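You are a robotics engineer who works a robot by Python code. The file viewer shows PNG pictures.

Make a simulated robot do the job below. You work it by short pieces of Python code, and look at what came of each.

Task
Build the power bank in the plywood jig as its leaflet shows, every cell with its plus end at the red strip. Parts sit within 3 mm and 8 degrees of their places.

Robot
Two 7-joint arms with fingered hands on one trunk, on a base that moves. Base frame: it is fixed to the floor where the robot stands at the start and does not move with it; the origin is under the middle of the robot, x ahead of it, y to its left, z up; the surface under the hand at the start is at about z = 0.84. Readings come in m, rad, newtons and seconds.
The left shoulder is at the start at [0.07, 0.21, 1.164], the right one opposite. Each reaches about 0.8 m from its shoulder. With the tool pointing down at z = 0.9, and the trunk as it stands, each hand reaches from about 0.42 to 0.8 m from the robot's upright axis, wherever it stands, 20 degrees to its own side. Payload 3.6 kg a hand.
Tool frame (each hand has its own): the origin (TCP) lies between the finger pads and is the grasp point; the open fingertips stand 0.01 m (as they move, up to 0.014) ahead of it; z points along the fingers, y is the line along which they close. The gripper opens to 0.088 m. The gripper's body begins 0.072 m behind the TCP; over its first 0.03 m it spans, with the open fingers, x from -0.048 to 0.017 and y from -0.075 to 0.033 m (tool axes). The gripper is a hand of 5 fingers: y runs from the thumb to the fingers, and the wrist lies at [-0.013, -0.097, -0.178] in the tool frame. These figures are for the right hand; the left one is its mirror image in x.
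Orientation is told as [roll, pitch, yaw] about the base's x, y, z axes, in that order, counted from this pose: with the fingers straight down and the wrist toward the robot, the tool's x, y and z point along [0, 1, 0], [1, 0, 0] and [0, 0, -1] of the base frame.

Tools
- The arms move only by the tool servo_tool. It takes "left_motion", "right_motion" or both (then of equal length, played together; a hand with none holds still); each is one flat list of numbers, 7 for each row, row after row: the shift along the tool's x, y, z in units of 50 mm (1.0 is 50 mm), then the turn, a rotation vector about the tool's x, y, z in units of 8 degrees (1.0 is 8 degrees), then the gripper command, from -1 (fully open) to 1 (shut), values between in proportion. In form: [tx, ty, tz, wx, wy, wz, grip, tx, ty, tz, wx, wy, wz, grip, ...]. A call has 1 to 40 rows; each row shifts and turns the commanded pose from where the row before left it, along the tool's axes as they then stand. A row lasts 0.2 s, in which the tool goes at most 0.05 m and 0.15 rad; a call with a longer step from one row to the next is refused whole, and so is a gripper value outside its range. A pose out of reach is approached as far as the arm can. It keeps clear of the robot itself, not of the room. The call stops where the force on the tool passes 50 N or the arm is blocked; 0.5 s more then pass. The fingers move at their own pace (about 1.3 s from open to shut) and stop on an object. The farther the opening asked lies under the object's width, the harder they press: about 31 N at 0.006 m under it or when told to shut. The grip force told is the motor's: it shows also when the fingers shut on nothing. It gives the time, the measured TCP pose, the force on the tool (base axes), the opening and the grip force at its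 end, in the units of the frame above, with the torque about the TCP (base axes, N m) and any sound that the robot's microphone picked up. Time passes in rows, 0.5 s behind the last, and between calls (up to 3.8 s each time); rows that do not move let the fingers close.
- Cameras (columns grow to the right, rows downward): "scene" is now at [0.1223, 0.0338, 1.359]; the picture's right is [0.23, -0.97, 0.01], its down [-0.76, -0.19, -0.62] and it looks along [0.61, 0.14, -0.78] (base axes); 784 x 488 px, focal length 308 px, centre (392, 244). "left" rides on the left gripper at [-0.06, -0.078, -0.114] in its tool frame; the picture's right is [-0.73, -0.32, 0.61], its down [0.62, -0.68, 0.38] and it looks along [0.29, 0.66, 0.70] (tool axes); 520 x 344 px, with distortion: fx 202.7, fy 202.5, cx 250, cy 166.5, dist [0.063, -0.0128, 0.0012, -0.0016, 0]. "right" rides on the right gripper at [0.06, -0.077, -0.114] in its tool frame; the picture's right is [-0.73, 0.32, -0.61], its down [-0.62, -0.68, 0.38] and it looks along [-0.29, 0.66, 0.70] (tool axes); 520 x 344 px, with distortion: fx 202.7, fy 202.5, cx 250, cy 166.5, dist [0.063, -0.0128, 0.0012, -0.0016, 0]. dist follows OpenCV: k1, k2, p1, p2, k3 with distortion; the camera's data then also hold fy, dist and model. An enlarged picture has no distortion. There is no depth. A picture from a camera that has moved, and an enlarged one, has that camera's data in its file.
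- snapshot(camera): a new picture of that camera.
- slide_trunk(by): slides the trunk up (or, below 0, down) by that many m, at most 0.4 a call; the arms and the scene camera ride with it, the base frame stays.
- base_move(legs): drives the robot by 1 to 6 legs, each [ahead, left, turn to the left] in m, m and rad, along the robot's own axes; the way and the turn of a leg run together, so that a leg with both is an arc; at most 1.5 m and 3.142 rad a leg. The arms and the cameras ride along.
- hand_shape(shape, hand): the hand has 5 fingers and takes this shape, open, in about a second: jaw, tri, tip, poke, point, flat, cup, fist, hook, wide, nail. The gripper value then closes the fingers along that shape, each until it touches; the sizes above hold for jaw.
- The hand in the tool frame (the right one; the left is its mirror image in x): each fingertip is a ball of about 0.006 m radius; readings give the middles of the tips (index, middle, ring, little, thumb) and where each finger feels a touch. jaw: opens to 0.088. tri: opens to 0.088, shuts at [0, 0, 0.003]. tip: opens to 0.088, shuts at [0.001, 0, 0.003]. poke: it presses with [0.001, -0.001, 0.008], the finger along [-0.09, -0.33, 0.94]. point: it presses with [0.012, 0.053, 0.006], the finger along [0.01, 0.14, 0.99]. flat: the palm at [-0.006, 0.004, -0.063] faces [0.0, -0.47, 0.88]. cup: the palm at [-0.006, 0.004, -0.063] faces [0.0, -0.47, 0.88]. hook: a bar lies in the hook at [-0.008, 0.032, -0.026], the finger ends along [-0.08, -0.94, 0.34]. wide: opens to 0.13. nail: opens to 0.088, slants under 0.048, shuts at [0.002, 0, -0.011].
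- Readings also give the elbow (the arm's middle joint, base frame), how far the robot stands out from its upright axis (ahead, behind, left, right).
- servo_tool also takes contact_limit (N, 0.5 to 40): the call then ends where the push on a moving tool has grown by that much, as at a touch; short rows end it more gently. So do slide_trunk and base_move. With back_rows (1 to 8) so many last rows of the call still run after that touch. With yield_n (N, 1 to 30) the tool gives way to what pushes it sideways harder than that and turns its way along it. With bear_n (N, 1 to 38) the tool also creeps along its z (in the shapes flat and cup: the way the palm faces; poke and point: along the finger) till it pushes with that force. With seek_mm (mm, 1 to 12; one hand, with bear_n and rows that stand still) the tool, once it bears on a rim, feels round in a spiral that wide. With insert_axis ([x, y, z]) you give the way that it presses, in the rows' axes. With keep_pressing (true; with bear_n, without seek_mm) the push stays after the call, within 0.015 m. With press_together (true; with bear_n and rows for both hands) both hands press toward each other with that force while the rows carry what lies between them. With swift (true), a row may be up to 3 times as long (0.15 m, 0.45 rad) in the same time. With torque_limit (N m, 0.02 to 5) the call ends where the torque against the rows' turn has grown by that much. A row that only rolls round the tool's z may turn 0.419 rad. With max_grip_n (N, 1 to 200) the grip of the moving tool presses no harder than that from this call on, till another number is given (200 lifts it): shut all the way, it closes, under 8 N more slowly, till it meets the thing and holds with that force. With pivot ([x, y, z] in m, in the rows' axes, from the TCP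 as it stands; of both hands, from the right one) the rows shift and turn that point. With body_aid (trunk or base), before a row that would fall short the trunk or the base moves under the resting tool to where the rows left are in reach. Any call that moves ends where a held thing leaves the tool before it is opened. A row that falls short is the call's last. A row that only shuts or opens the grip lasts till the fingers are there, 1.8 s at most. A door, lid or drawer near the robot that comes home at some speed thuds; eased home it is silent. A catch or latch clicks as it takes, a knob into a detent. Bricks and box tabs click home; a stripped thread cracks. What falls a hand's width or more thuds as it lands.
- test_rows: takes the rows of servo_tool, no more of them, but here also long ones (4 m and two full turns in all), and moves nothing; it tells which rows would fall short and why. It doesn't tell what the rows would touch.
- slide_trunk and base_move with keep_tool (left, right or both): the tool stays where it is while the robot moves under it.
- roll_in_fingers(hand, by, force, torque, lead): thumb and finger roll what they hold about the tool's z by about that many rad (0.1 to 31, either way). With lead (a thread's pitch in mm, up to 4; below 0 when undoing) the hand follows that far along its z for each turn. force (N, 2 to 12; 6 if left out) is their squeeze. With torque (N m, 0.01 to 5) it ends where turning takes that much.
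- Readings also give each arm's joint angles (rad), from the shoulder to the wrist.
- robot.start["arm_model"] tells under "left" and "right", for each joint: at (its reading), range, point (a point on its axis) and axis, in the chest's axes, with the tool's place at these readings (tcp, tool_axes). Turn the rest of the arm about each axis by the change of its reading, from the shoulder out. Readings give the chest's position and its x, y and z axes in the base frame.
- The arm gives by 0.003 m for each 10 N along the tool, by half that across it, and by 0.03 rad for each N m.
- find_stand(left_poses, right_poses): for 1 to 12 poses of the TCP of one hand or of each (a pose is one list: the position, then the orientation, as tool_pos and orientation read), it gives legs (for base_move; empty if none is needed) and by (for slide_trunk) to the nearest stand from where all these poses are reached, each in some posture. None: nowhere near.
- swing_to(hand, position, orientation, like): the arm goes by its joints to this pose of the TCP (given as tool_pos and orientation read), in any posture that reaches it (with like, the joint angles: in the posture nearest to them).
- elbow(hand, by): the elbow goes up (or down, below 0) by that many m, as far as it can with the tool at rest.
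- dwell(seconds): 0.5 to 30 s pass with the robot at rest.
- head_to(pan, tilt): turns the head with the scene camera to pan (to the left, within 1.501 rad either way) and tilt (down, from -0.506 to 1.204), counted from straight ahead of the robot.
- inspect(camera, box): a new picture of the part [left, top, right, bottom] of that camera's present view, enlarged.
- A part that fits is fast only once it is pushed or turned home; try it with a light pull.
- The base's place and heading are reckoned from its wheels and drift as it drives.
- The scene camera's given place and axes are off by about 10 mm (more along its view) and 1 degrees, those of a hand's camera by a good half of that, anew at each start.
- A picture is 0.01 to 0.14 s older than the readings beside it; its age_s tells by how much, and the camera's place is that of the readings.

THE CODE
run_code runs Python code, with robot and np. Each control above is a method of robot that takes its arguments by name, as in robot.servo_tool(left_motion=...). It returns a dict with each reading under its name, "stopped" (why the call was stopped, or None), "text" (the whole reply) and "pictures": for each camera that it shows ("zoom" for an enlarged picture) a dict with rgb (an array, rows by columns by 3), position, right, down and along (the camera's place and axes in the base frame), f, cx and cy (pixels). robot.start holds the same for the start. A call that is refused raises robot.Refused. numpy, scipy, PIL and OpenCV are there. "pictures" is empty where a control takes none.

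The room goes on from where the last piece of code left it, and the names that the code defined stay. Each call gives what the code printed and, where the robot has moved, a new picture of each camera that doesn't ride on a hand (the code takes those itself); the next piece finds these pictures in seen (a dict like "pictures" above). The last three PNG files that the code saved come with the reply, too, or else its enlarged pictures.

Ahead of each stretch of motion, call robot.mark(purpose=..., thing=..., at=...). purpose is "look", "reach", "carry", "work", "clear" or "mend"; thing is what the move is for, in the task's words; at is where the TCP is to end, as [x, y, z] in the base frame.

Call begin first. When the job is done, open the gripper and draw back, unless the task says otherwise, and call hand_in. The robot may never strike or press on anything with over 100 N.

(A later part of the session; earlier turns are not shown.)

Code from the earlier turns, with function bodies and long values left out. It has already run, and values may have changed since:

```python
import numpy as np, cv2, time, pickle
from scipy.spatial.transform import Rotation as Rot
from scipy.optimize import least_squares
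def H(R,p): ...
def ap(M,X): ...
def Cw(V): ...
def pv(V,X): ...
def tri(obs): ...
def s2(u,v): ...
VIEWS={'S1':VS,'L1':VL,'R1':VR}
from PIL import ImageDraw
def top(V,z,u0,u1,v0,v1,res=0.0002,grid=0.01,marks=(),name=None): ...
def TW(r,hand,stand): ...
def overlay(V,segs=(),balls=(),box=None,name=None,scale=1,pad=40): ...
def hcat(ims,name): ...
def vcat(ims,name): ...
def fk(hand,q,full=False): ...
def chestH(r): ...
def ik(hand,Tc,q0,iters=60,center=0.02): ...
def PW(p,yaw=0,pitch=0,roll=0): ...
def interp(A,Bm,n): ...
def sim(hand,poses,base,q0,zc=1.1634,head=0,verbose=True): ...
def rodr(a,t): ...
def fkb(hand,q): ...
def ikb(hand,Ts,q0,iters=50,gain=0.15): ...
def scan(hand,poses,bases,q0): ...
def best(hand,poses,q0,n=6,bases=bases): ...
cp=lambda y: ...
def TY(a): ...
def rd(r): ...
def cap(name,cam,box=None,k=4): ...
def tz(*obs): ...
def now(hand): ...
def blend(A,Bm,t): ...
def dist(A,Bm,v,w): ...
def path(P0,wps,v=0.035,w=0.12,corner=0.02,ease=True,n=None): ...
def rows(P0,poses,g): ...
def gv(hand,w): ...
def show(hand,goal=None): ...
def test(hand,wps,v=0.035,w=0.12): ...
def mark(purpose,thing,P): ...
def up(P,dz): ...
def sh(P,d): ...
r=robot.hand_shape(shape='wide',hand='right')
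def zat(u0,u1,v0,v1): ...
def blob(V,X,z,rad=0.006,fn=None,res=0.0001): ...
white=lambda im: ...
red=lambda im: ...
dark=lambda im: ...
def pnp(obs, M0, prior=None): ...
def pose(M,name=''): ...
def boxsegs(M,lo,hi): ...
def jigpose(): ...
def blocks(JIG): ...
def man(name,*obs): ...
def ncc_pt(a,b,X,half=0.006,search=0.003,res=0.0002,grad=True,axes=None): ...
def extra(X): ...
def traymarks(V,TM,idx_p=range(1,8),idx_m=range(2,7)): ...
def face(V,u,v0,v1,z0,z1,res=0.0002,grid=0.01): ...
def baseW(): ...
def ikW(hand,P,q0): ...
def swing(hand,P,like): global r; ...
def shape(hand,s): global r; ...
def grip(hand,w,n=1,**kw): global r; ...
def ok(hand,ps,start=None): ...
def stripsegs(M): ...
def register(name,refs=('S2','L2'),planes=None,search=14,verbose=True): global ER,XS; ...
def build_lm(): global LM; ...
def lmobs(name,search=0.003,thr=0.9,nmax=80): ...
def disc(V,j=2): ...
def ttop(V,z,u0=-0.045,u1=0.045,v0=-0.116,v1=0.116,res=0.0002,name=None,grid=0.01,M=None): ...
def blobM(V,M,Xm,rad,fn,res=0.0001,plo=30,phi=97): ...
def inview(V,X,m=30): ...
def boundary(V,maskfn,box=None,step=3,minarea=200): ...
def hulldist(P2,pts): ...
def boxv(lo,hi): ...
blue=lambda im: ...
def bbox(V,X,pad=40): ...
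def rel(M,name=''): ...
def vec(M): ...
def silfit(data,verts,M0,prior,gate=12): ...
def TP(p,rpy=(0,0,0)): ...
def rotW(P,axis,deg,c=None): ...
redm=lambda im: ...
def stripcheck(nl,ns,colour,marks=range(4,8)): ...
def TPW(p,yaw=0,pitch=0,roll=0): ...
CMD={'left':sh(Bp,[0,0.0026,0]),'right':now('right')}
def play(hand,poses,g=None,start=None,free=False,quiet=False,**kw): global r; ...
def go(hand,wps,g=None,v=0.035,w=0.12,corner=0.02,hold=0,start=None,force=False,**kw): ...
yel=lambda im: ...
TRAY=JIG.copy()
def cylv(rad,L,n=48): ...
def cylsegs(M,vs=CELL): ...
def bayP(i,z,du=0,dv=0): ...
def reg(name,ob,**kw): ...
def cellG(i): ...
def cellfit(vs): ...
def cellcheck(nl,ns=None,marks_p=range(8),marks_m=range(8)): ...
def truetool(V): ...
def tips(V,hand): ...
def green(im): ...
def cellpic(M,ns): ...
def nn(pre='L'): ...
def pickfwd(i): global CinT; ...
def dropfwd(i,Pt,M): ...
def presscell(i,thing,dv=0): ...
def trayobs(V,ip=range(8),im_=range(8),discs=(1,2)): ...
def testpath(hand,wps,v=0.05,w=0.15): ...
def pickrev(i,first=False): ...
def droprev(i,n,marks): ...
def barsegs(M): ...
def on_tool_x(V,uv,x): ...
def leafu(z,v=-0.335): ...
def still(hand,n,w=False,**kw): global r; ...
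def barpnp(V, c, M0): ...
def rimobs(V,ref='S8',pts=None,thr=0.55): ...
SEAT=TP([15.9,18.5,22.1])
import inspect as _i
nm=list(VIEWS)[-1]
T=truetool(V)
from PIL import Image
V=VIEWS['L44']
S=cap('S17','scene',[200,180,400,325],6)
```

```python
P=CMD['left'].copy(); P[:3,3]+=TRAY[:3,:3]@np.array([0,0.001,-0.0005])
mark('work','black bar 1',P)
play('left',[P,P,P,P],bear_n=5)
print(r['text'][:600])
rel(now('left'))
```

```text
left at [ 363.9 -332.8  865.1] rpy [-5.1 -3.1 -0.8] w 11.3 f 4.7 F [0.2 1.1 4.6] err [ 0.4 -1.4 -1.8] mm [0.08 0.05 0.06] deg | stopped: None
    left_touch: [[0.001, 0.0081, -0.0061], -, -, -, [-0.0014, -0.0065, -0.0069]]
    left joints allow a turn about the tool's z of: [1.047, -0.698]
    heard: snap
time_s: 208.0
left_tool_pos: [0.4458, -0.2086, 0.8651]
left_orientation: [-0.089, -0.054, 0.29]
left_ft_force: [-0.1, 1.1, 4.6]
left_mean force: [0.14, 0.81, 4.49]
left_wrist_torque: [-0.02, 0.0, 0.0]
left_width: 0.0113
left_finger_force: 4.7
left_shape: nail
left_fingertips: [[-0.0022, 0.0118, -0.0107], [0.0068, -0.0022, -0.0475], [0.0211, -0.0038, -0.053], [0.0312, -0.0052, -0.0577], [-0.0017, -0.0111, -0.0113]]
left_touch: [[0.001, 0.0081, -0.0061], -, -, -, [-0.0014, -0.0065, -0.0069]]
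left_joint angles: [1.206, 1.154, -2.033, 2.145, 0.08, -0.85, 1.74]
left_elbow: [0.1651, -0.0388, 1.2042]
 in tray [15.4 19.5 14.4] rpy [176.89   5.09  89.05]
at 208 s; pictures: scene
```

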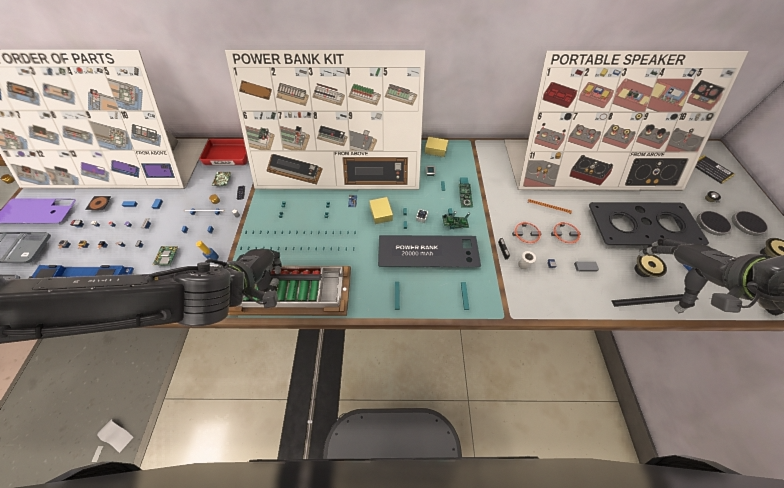

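```python
print(np.round(baseW(),3)); print(r['right_joint angles'], r['left_joint angles'])
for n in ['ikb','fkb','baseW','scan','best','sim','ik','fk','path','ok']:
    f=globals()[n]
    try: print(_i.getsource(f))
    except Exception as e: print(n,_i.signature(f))
print([ (j['range']) for j in robot.start['arm_model']['right']['joints']] if 'joints' in robot.start['arm_model']['right'] else robot.start['arm_model']['right'])
import glob; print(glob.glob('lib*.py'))
```

```text
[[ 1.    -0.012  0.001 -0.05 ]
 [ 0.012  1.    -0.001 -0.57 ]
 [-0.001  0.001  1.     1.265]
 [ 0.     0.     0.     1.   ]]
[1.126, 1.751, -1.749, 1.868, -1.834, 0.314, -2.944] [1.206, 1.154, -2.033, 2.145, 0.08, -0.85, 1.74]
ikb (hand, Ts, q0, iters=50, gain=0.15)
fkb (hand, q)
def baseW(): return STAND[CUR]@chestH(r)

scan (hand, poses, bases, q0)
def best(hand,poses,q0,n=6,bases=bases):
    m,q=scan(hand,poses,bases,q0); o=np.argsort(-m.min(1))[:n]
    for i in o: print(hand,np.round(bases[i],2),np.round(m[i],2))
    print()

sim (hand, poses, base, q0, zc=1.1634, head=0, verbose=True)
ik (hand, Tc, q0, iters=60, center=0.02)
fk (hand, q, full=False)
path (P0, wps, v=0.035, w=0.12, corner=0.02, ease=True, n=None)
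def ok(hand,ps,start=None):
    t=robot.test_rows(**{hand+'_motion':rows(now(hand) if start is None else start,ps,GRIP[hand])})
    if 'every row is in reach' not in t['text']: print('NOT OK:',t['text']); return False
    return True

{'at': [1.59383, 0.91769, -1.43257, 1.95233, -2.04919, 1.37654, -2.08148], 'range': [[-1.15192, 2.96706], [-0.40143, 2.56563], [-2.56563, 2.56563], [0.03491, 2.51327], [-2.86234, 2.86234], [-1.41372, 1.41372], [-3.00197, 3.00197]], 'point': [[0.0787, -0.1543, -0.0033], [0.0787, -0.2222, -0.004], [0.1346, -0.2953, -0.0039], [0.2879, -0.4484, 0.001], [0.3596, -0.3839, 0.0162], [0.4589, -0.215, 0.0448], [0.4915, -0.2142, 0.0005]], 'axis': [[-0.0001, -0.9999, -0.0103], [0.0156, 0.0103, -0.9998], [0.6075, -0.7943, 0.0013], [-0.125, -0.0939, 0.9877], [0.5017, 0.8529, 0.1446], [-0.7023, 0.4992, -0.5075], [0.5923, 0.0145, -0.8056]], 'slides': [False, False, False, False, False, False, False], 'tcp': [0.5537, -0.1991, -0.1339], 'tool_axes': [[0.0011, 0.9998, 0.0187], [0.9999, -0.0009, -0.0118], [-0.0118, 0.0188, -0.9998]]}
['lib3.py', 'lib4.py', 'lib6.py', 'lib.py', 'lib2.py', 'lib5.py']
at 208 s; pictures: none, as the robot has not moved
```

```python
A=cap('S18','scene',[230,108,390,188],6); Image.fromarray(A['img']).save('a.png'); print(A['img'].shape)
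B_=cap('S19','scene',[400,150,560,290],6); reg('S19',lmobs('S19')); Image.fromarray(B_['img']).save('b.png'); print(B_['img'].shape)
print(list(VIEWS))
```

```text
(488, 960, 3)
reg S19 4 mrad med 0.13 max 0.64 dx [-0.1  0.1 -0.3 -0.6 -0.  -0.5]
(840, 960, 3)
['S1', 'L1', 'R1', 'S2', 'L2', 'R2', 'R3', 'R4', 'R5', 'R6', 'S3', 'R7', 'S4', 'L3', 'L4', 'L5', 'L6', 'S5', 'L7', 'S6', 'L8', 'S7', 'L8b', 'L9', 'L10', 'L11', 'S8', 'L12', 'S9', 'L13', 'L14', 'L15', 'L16', 'L17', 'S10', 'L18', 'S11', 'L19', 'S12', 'L20', 'L21', 'L23', 'L24', 'L25', 'L26', 'L27', 'L28', 'L29', 'L30', 'L31', 'L32', 'L33', 'L34', 'L35', 'L36', 'S13', 'L37', 'S14', 'L38', 'L39', 'L40', 'L41', 'L42', 'S15', 'L43', 'S16', 'L44', 'S17', 'S18', 'S19']
at 208 s; pictures: a.png, b.png
```

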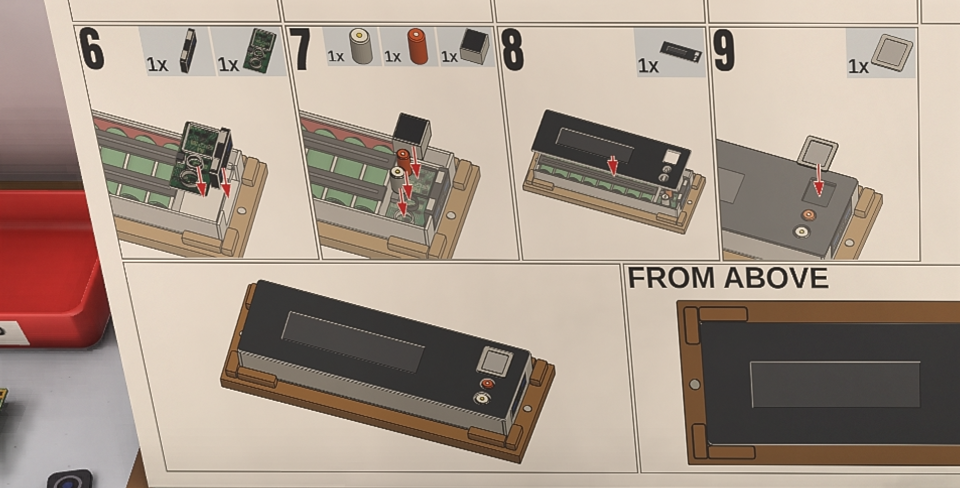

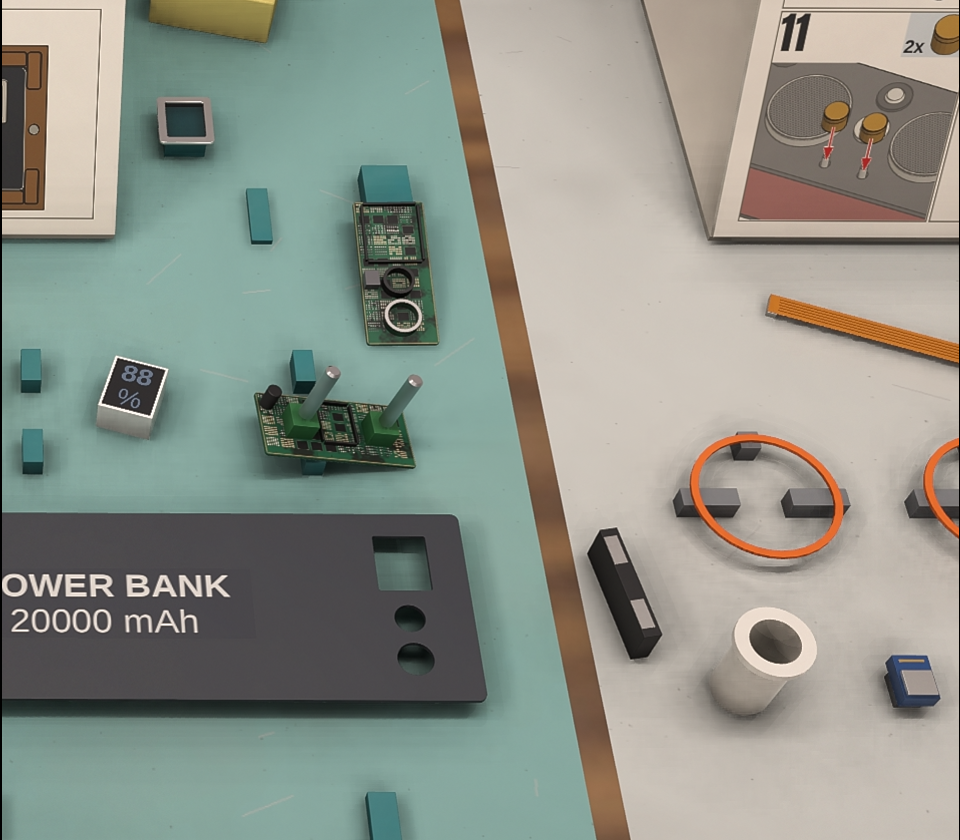

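```python
def crops(X,rad,names=None,size=330,minpx=25):
    out=[]
    for n,V in VIEWS.items():
        if names and n not in names: continue
        Xc=ap(np.linalg.inv(Cw(V)),np.array(X))
        if Xc[2]<0.03: continue
        p=pv(V,np.array(X)); h,w=V['img'].shape[:2]; rp=V['K'][0,0]*rad/Xc[2]
        if not(0<p[0]<w and 0<p[1]<h) or rp<minpx: continue
        I=Image.fromarray(V['img']).crop([int(p[0]-rp),int(p[1]-rp),int(p[0]+rp),int(p[1]+rp)]).resize((size,size),Image.BICUBIC)
        if np.array(I).mean()<15: continue
        ImageDraw.Draw(I).text((3,3),n+' %d'%rp,fill=(255,255,0)); out.append(I)
    return out
def sheet(ims,name,nc=4):
    rows_=[hcat(ims[i:i+nc],'t.jpg') for i in range(0,len(ims),nc)]; vcat(rows_,name)
a=crops([0.445,-0.825,0.85],0.04); print(len(a)); sheet(a[:12],'a.png')
a=crops([0.60,-0.752,0.85],0.055); print(len(a)); sheet(a[:16],'b.png')
```

```text
8
10
at 208 s; pictures: a.png, b.png
```

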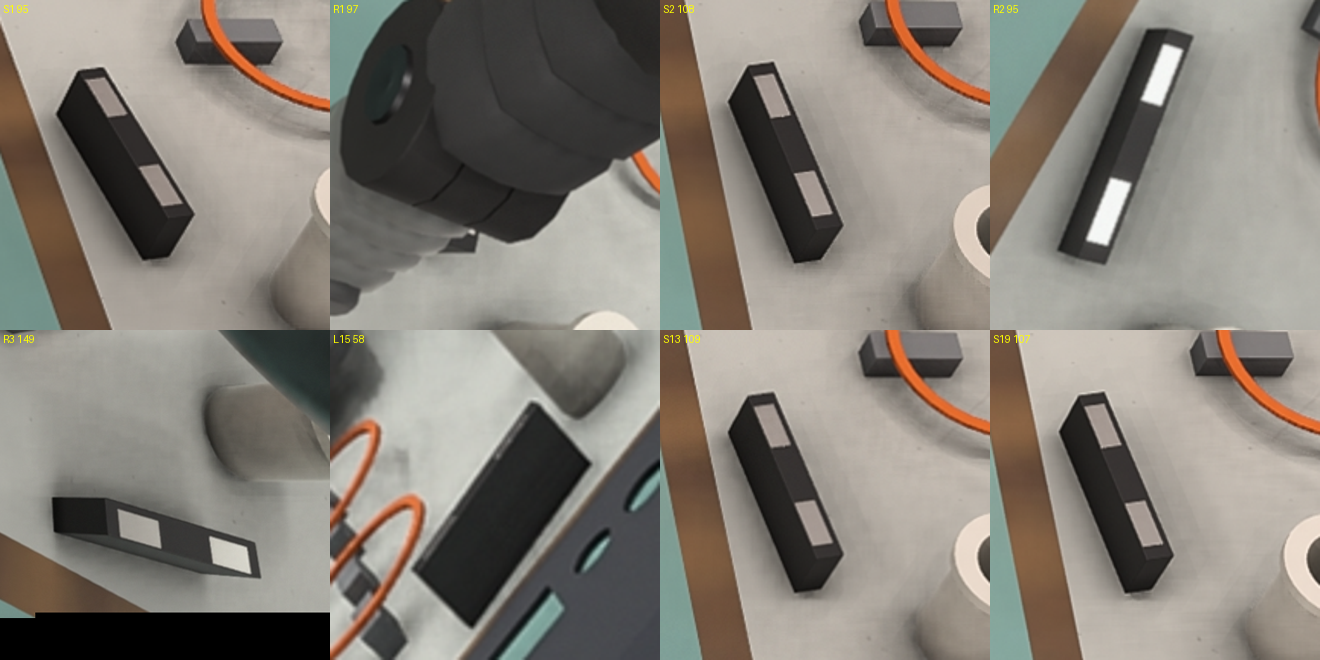

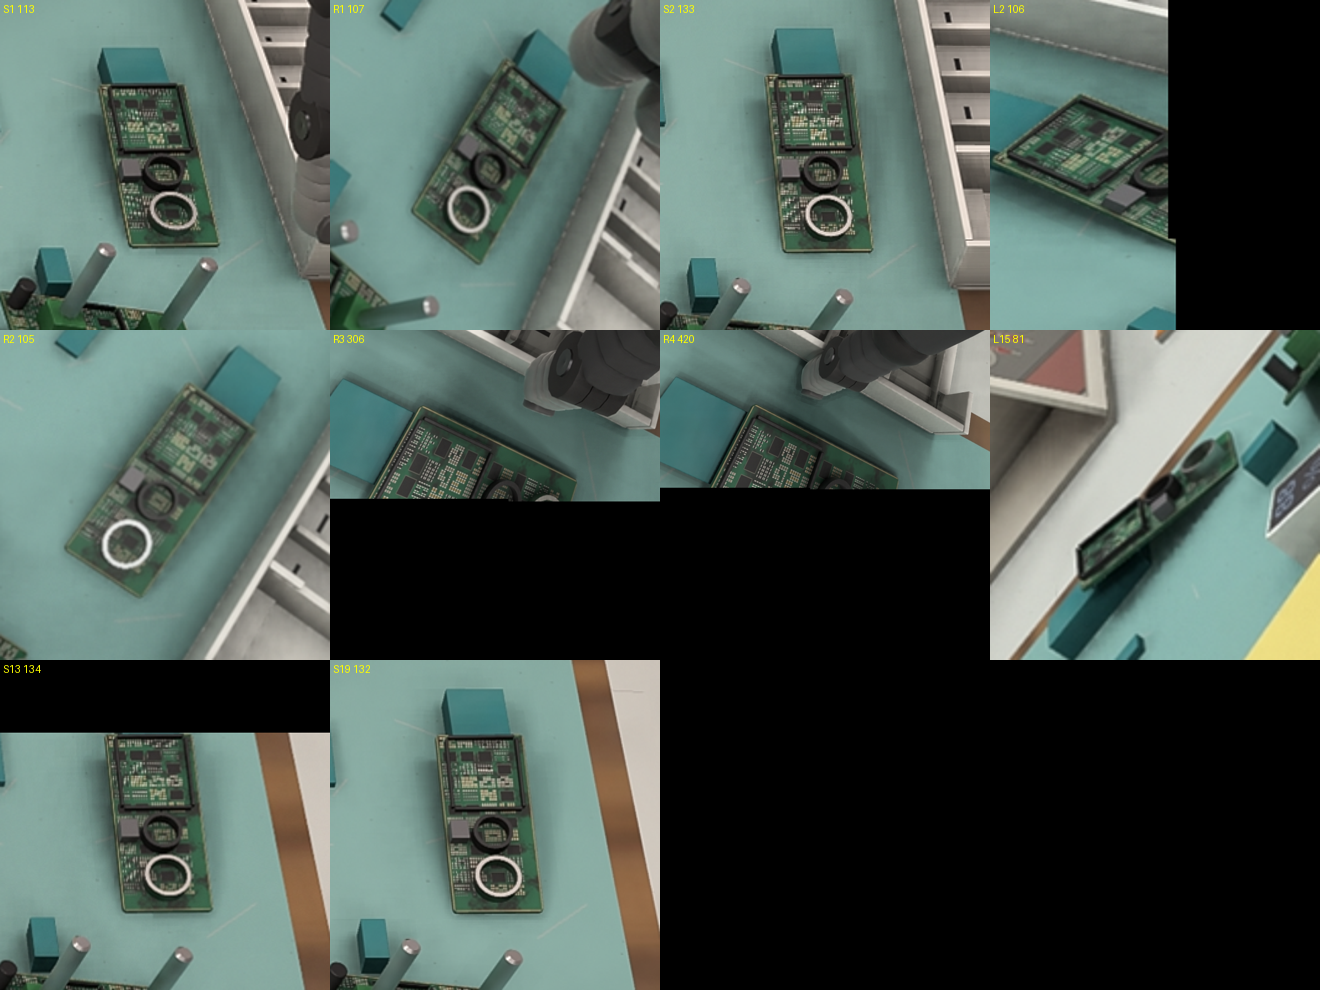

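```python
Xc=ap(TRAY,[0,-0.090,0.008])
nms=[n for n in VIEWS if n[0]=='L' and n not in('L1','L2','L3','L4','L5')]+['S8','S13','S17']
a=crops(Xc,0.05,names=nms,size=260,minpx=110); print(len(a)); sheet(a[:20],'a.png',5); 
if len(a)>20: sheet(a[20:],'b.png',5)
```

```text
20
at 208 s; pictures: a.png
```

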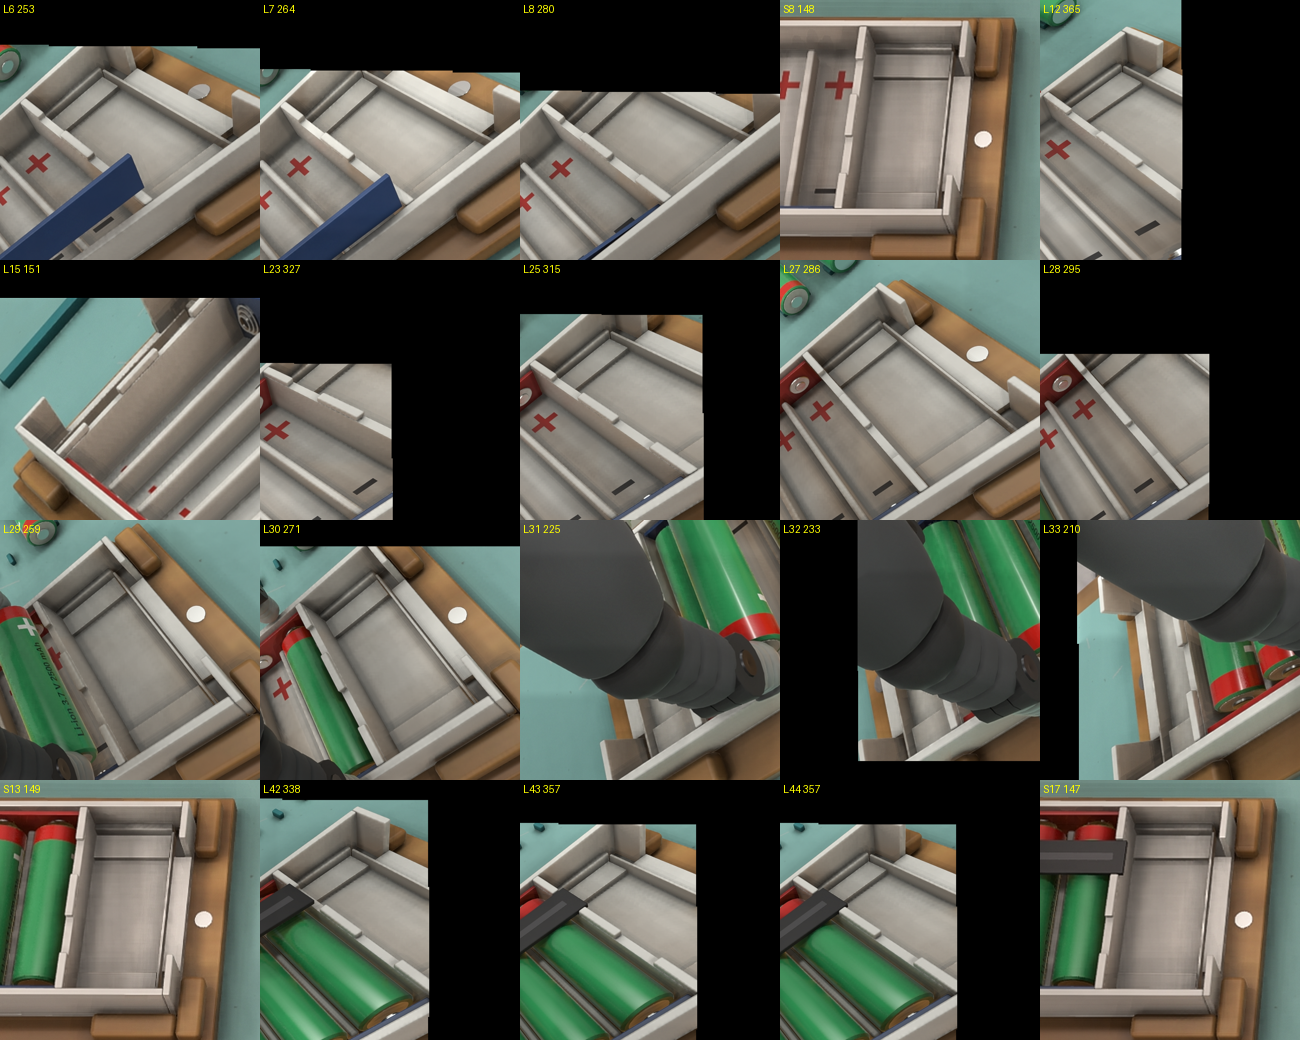

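```python
ims=[]
for n in ['L27','L29','L6','S8']:
    I=ttop(VIEWS[n],0.004,u0=-0.045,u1=0.045,v0=-0.118,v1=-0.066,res=0.00013,grid=0.01); ims.append(I)
hcat(ims,'a.png')
def zoomv(n,X,rad,size=700,name=None,grid=50):
    V=VIEWS[n]; p=pv(V,np.array(X)); Xc=ap(np.linalg.inv(Cw(V)),np.array(X)); rp=int(V['K'][0,0]*rad/Xc[2])
    x0,y0=int(p[0]-rp),int(p[1]-rp); s=size/(2*rp)
    I=Image.fromarray(V['img']).crop([x0,y0,x0+2*rp,y0+2*rp]).resize((size,size),Image.BICUBIC); d=ImageDraw.Draw(I,'RGBA')
    if grid:
        for x in range((x0//grid+1)*grid,x0+2*rp,grid): d.line([((x+.5-x0)*s,0),((x+.5-x0)*s,size)],fill=(255,255,0,50)); d.text(((x+.5-x0)*s+2,0),str(x),fill=(255,255,0,255))
        for y in range((y0//grid+1)*grid,y0+2*rp,grid): d.line([(0,(y+.5-y0)*s),(size,(y+.5-y0)*s)],fill=(255,255,0,50)); d.text((0,(y+.5-y0)*s+2),str(y),fill=(255,255,0,255))
    d.text((size-40,size-14),n,fill=(255,0,255,255))
    if name: I.save(name)
    return I
X=ap(TRAY,[0.022,-0.098,0.006])
hcat([zoomv('L27',X,0.025),zoomv('L29',X,0.025)],'b.png')
hcat([zoomv('L44',X,0.025),zoomv('S8',X,0.025,grid=20)],'c.png')
```

```text
at 208 s; pictures: a.png, b.png, c.png
```

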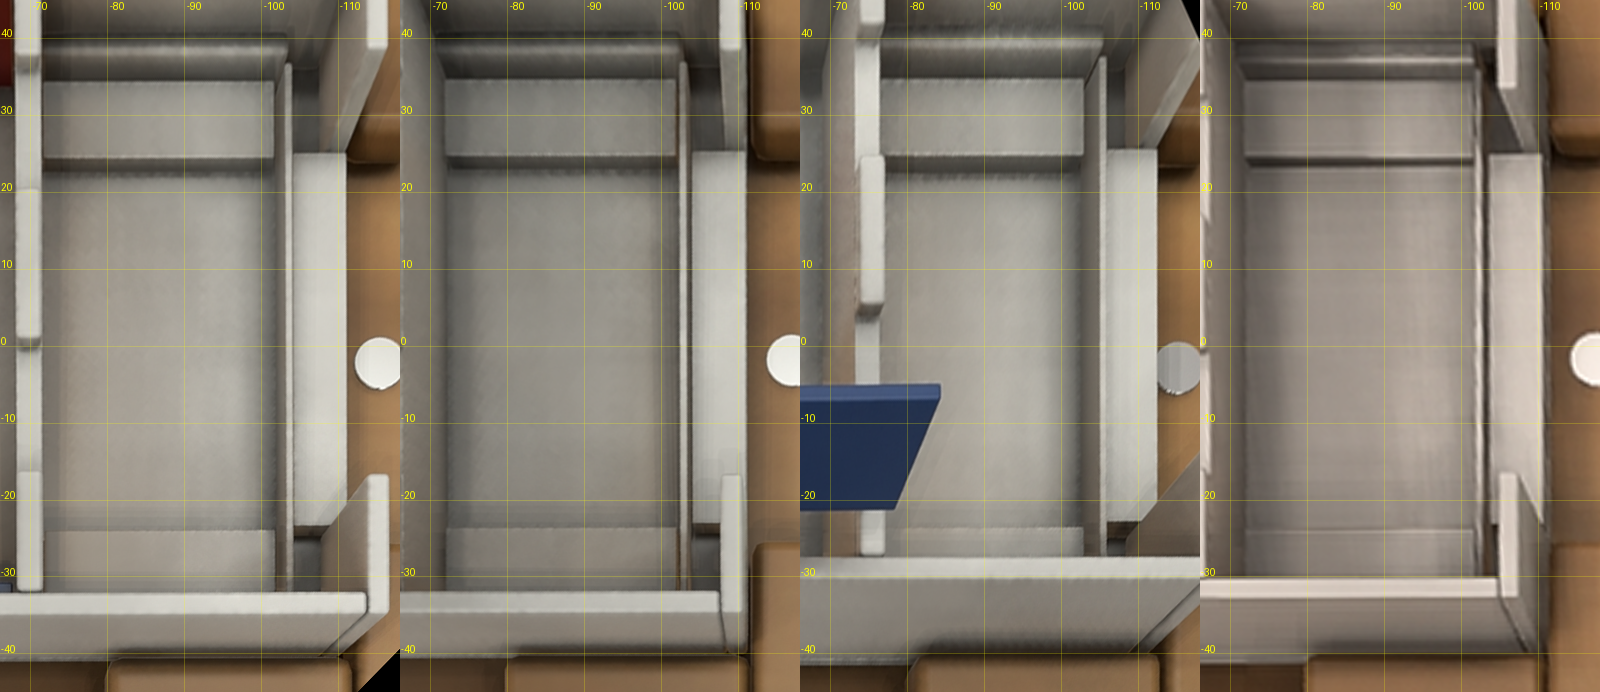

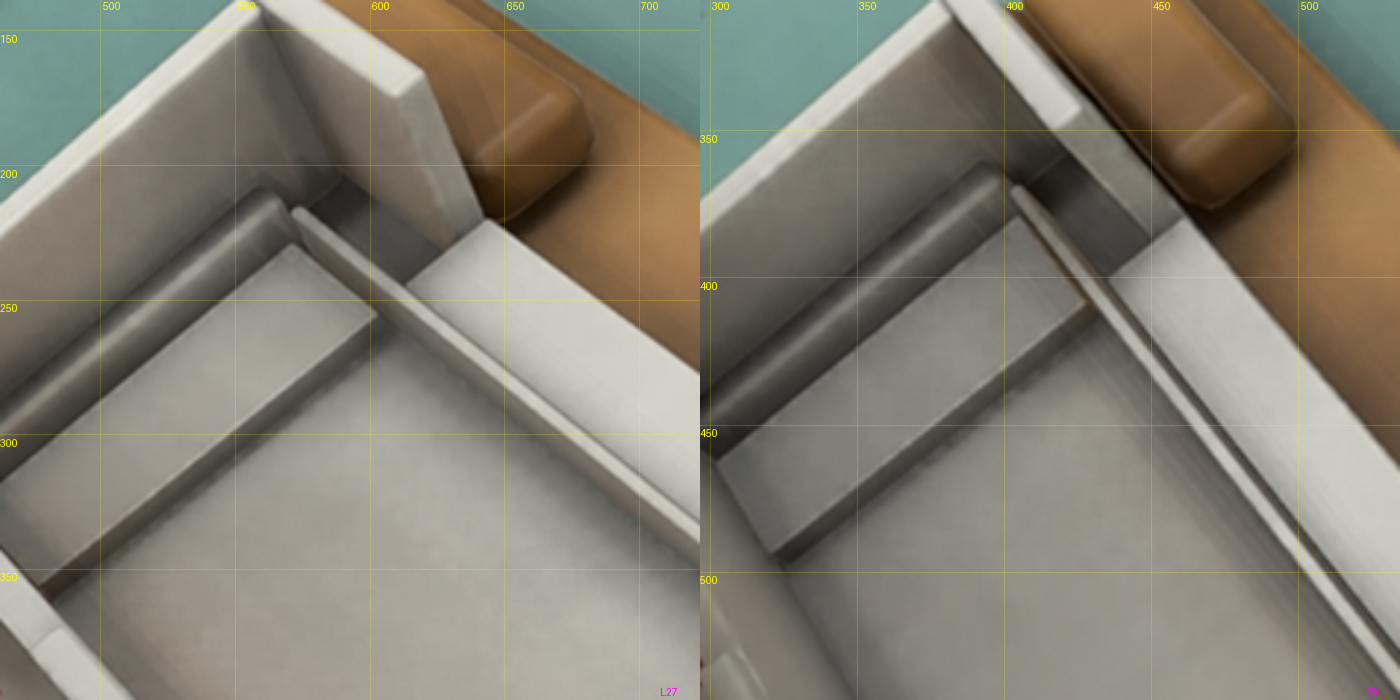

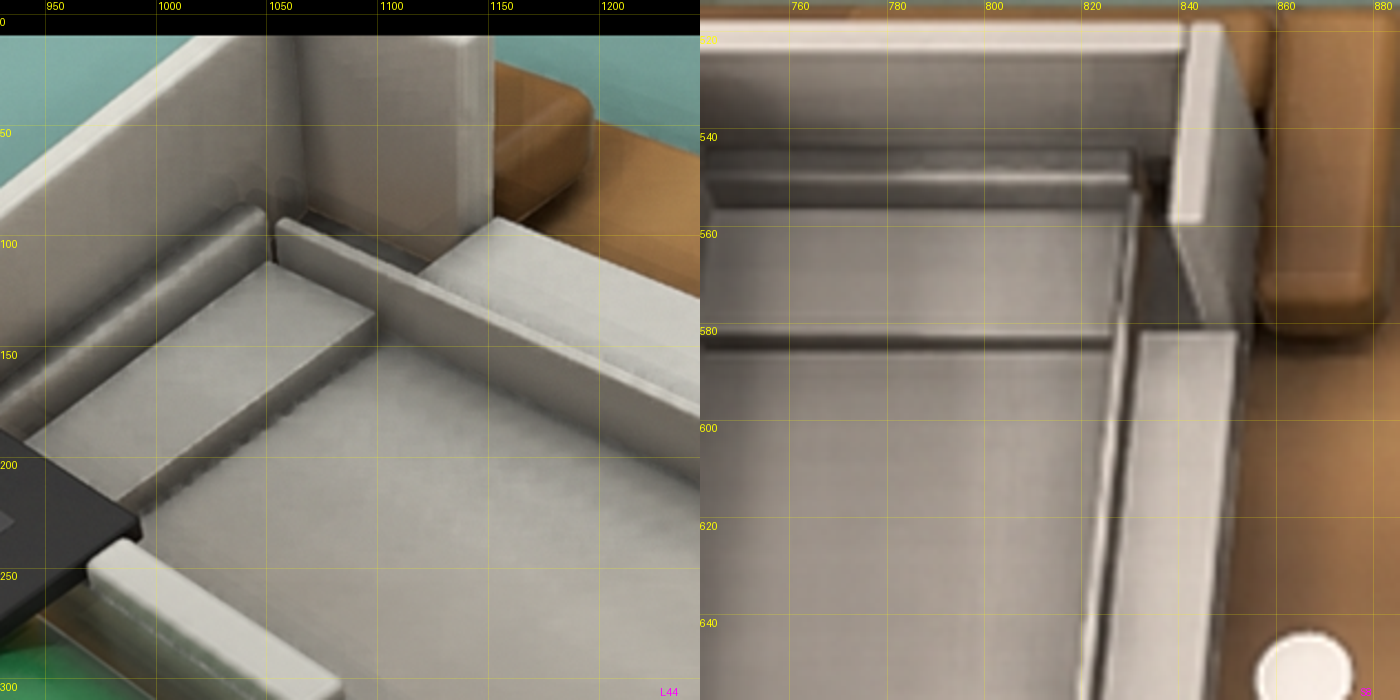

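```python
def zpx(n,X,rad,xy,size=700):
    V=VIEWS[n]; p=pv(V,np.array(X)); Xc=ap(np.linalg.inv(Cw(V)),np.array(X)); rp=int(V['K'][0,0]*rad/Xc[2])
    x0,y0=int(p[0]-rp),int(p[1]-rp); s=size/(2*rp)
    return (V,np.array([(xy[0]+.5)/s+x0-.5,(xy[1]+.5)/s+y0-.5]))
def tt(name,obs,M=TRAY):
    o=tri(obs); Xo=o[0] if isinstance(o,tuple) else o
    print(name,np.round(ap(np.linalg.inv(M),Xo)*1000,1),'res',np.round([np.linalg.norm(pv(V,Xo)-uv) for V,uv in obs],1)); return Xo
z=lambda n,x,y: zpx(n,X,0.025,(x,y))
tt('sill outer back',[z('L27',488,218),z('L29',1185-700,216),z('L44',497,216),z('S8',1237-700,331)])
tt('ledge front right',[z('L27',378,314),z('L29',1089-700,299),z('L44',375,314)])
tt('ledge back right',[z('L27',291,243),z('L29',1018-700,217),z('L44',269,261)])
tt('rib top back',[z('L27',297,209),z('L29',1016-700,187),z('L44',283,220),z('S8',1137-700,195)])
tt('wall end top outer',[z('L27',425,72),z('L29',1082-700,108),z('S8',1203-700,222)])
tt('wall end top inner',[z('L27',393,97),z('L29',1056-700,131),z('S8',1170-700,222)])
tt('bump top',[z('L27',272,195),z('L29',993-700,172),z('L44',258,208)])
Xp=np.array([0.445,-0.825,0.85])
hcat([zoomv('S19',Xp,0.035,grid=0),zoomv('R2',Xp,0.035,grid=0)],'a.png')
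hcat([zoomv('R3',Xp,0.035,grid=0),zoomv('L15',Xp,0.035,grid=0)],'b.png')
```

```text
sill outer back [  24.2 -110.8    5.7] res [2.  1.  1.3 0.1]
ledge front right [  24.7 -101.9    4.1] res [2.4 1.2 1.5]
ledge back right [  33.9 -101.6    5. ] res [1.8 0.8 1.2]
rib top back [  33.9 -103.     7.8] res [2.  1.1 1.2 0.1]
wall end top outer [  24.7 -110.7   22. ] res [0.6 0.9 0.3]
wall end top inner [  24.8 -108.4   21.9] res [0.6 1.1 0.4]
bump top [  35.6 -102.5    8.7] res [1.9 0.9 1.2]
at 208 s; pictures: a.png, b.png
```

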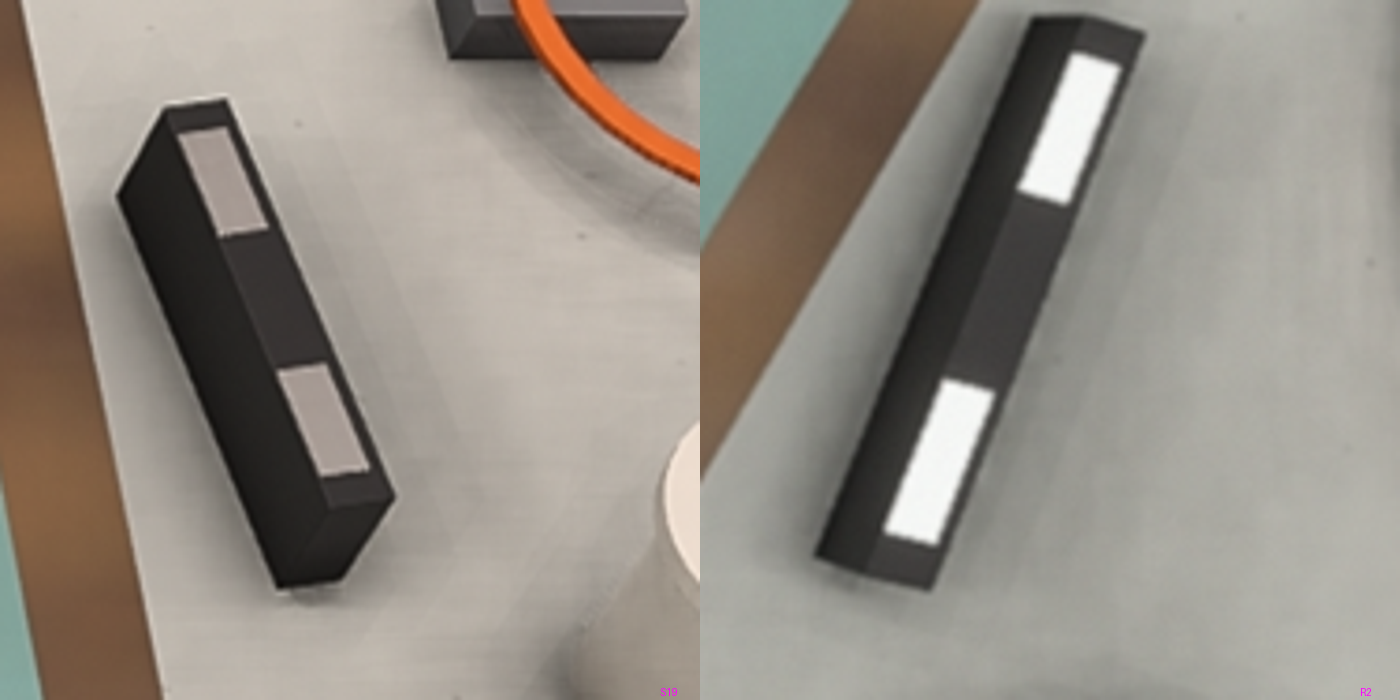

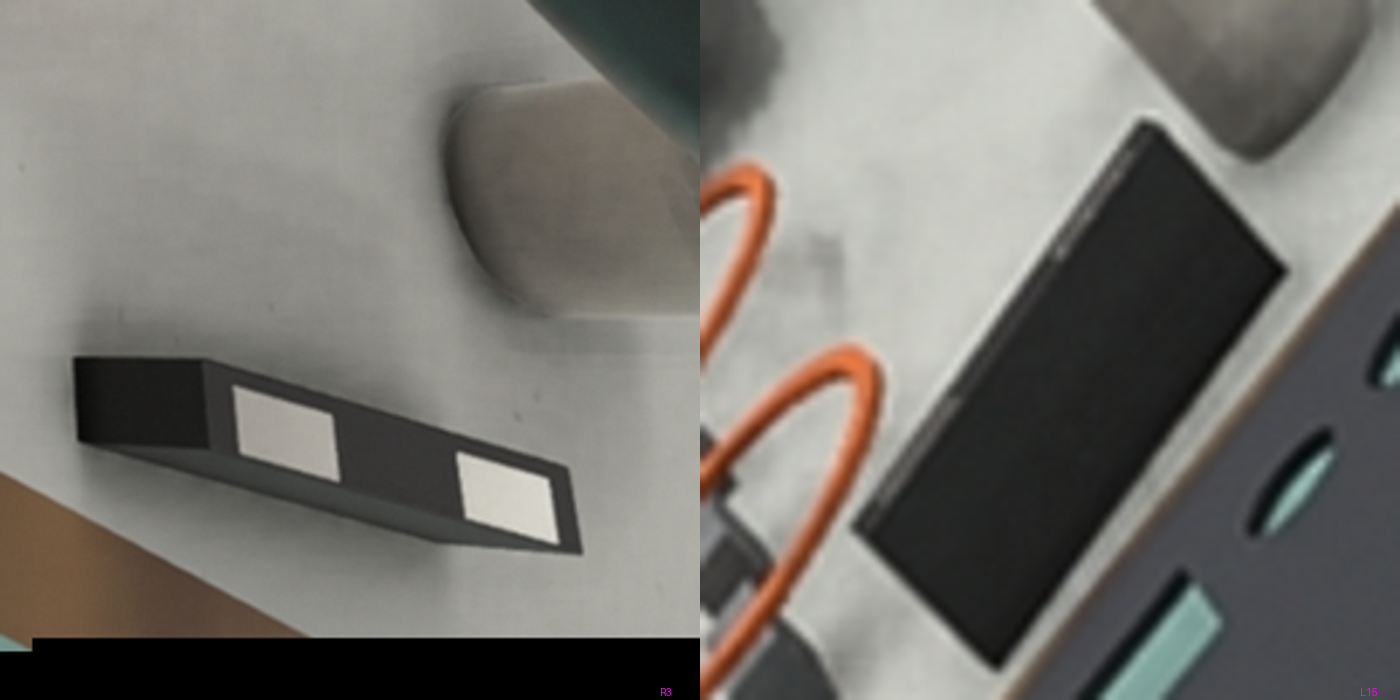

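```python
def fitbox(obs,x0,fixz=None,tilt=False):
    # obs: (V,pixel,(su,sv,top)) ; x=[u,v,ztop,yaw,L,Wd,Hh,(pitch,roll)]
    def M(x): return H(Rot.from_euler('ZYX',[x[3],x[7] if tilt else 0,x[8] if tilt else 0]).as_matrix(),x[:3])
    def f(x):
        e=[(pv(V,ap(M(x),[s[0]*x[4]/2,s[1]*x[5]/2,-(1-s[2])*x[6]]))-uv)/V['K'][0,0]*1000 for V,uv,s in obs]
        e.append([(x[6]-x0[6])*10])
        if fixz is not None: e.append([(x[2]-x[6]-fixz)*2000])
        return np.concatenate(e)
    s=least_squares(f,np.array(x0,float),x_scale=1e-3,loss='soft_l1'); x=s.x
    print('c',np.round(x[:3]*1000,1),'yaw %.1f'%np.degrees(x[3]),'dims',np.round(x[4:7]*1000,1),'tilt',np.round(np.degrees(x[7:]),1),'rms mrad %.2f max %.2f'%(np.sqrt(np.mean(s.fun**2)),np.abs(s.fun).max()))
    return M(x),x[4:7]
z=lambda n,x,y,s: (*zpx(n,Xp,0.035,(x,y)),s)
ob=[z('S19',166,108,(1,1,1)),z('S19',227,99,(1,-1,1)),z('S19',395,495,(-1,-1,1)),z('S19',329,504,(-1,1,1)),z('S19',117,196,(1,1,0)),z('S19',277,589,(-1,1,0)),z('S19',342,582,(-1,-1,0)),
z('R2',384,15,(1,1,1)),z('R2',445,34,(1,-1,1)),z('R2',234,590,(-1,-1,1)),z('R2',167,572,(-1,1,1)),z('R2',330,17,(1,1,0)),z('R2',115,556,(-1,1,0)),
z('R3',203,359,(1,-1,1)),z('R3',209,450,(1,1,1)),z('R3',568,466,(-1,-1,1)),z('R3',583,553,(-1,1,1)),z('R3',74,357,(1,-1,0)),z('R3',78,441,(1,1,0))]
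PLATE,PD=fitbox(ob,[0.445,-0.825,0.858,0.17,0.048,0.007,0.016])
Xb=np.array([0.60,-0.752,0.848])
hcat([zoomv('S19',Xb,0.045,grid=0),zoomv('R2',Xb,0.045,grid=0)],'a.png')
hcat([zoomv('R1',Xb,0.045,grid=0),zoomv('L15',Xb,0.045,grid=0)],'b.png')
hcat([zoomv('R3',Xb,0.045,grid=0),zoomv('L2',Xb,0.045,grid=0)],'c.png')
```

```text
c [ 447.1 -815.7  856.9] yaw 9.8 dims [46.6  6.7 16.5] tilt [] rms mrad 0.29 max 0.65
at 208 s; pictures: a.png, b.png, c.png
```

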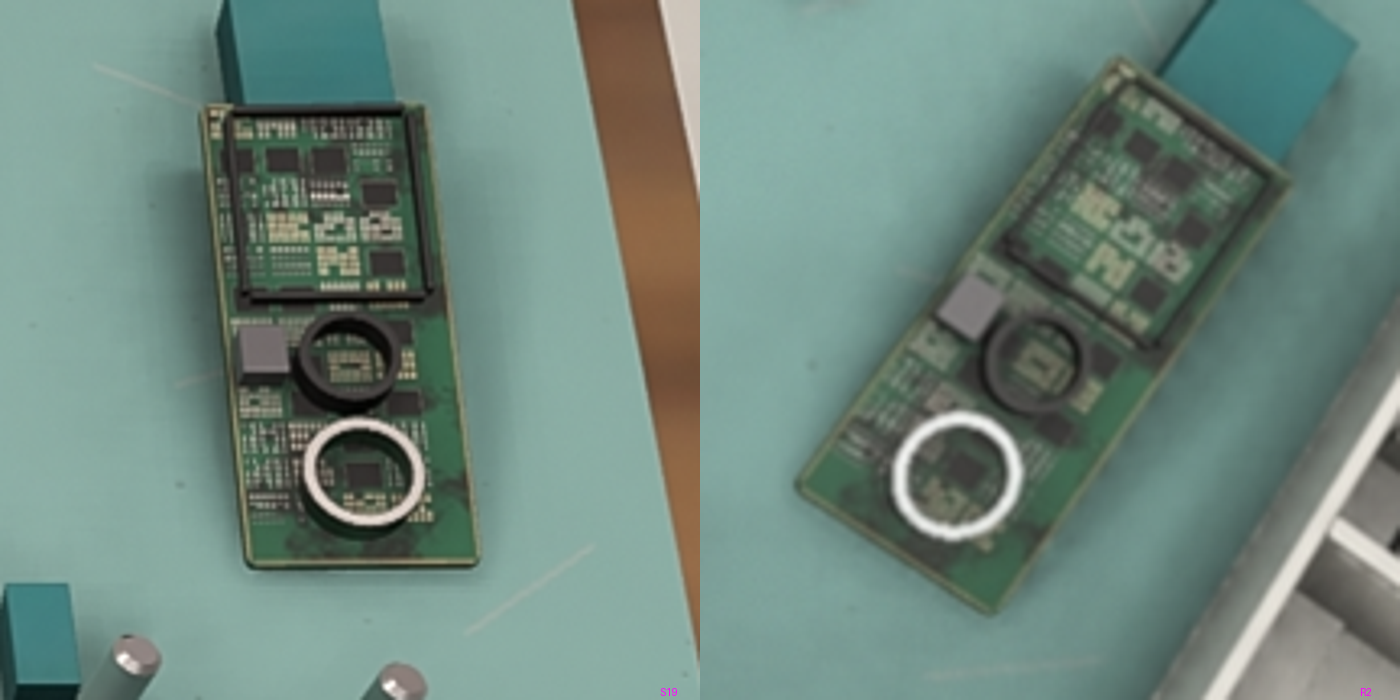

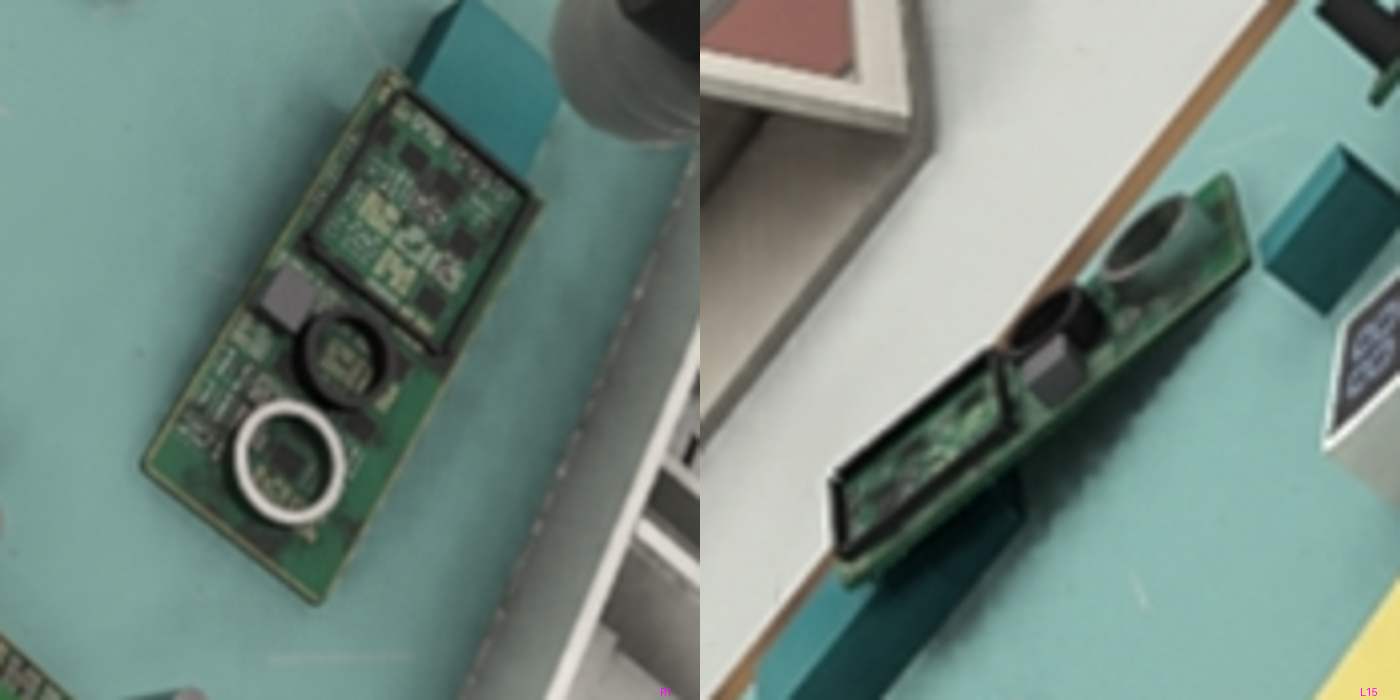

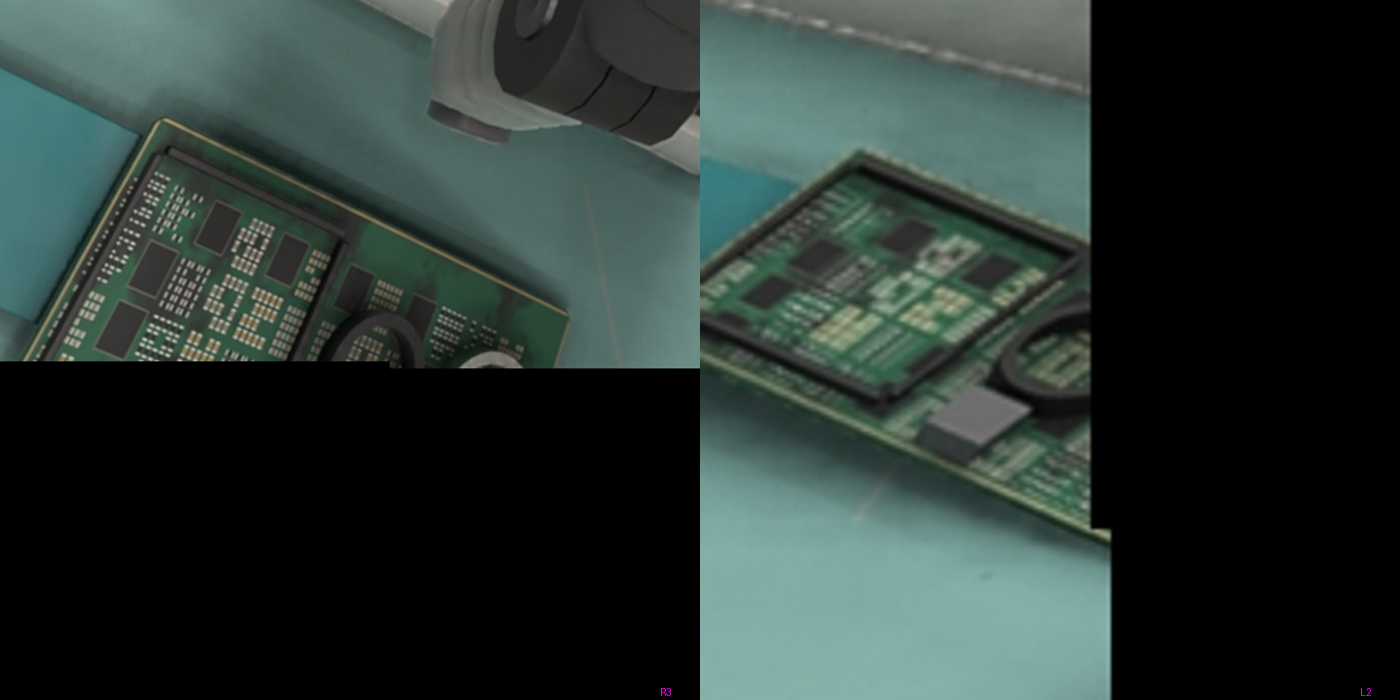

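```python
z=lambda n,x,y,s: (*zpx(n,Xb,0.045,(x,y)),s)
ob=[z('S19',202,104,(1,1,1)),z('S19',426,104,(1,-1,1)),z('S19',481,566,(-1,-1,1)),z('S19',246,566,(-1,1,1)),
z('R2',420,56,(1,1,1)),z('R2',596,180,(1,-1,1)),z('R2',293,618,(-1,-1,1)),z('R2',93,488,(-1,1,1)),
z('R1',386,66,(1,1,1)),z('R1',545,202,(1,-1,1)),z('R1',320,607,(-1,-1,1)),z('R1',139,465,(-1,1,1)),
z('R3',162,117,(1,-1,1)),z('R3',570,311,(-1,-1,1)),z('L2',159,148,(1,-1,1))]
BOARD,BD=fitbox(ob,[0.60,-0.752,0.848,0.0,0.068,0.03,0.0016,-0.15,0],tilt=True)
z=lambda n,x,y: zpx(n,Xb,0.045,(x,y))
tt('silver ring top',[z('S19',364,472),z('R2',257,475),z('R1',289,461),z('L15',450,238)],BOARD)
tt('black ring top',[z('S19',350,358),z('R2',334,363),z('R1',346,356),z('L15',345,322)],BOARD)
tt('inductor top',[z('S19',263,348),z('R2',272,303),z('R1',289,293),z('L2',278,416),z('L15',346,362)],BOARD)
tt('socket FR',[z('S19',429,293),z('R2',452,345),z('R1',442,352),z('R3',341,236),z('L2',382,246)],BOARD)
tt('socket FL',[z('S19',246,293),z('R2',305,247),z('R1',308,245),z('L2',182,393)],BOARD)
tt('socket BR',[z('S19',408,108),z('R2',571,182),z('R1',529,196),z('R3',163,153),z('L2',158,156)],BOARD)
hcat([ttop(VIEWS[n],zz,u0=-0.038,u1=0.038,v0=-0.019,v1=0.019,res=0.0001,grid=0.005,M=BOARD) for n,zz in (('S19',0.0),('S19',0.0045),('R2',0.0045))],'a.png')
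```

```text
c [ 603.2 -750.4  848.4] yaw 1.1 dims [67.1 29.6  1.6] tilt [-11.7   0.6] rms mrad 0.47 max 1.22
silver ring top [-22.9   0.3   4.9] res [0.3 0.4 0.3 0.5]
black ring top [-6.2  0.6  4.7] res [0.8 0.2 0.5 0.5]
inductor top [-4.7 11.4  4.6] res [0.4 0.5 0.6 0.6 0.2]
socket FR [  4.8 -11.6   1.9] res [0.6 1.2 0.5 1.8 2.2]
socket FL [ 4.6 11.8  1.8] res [0.6 0.8 0.8 1.3]
socket BR [ 31.6 -11.6   2.1] res [0.4 0.9 0.8 1.5 1.2]
at 208 s; pictures: a.png
```

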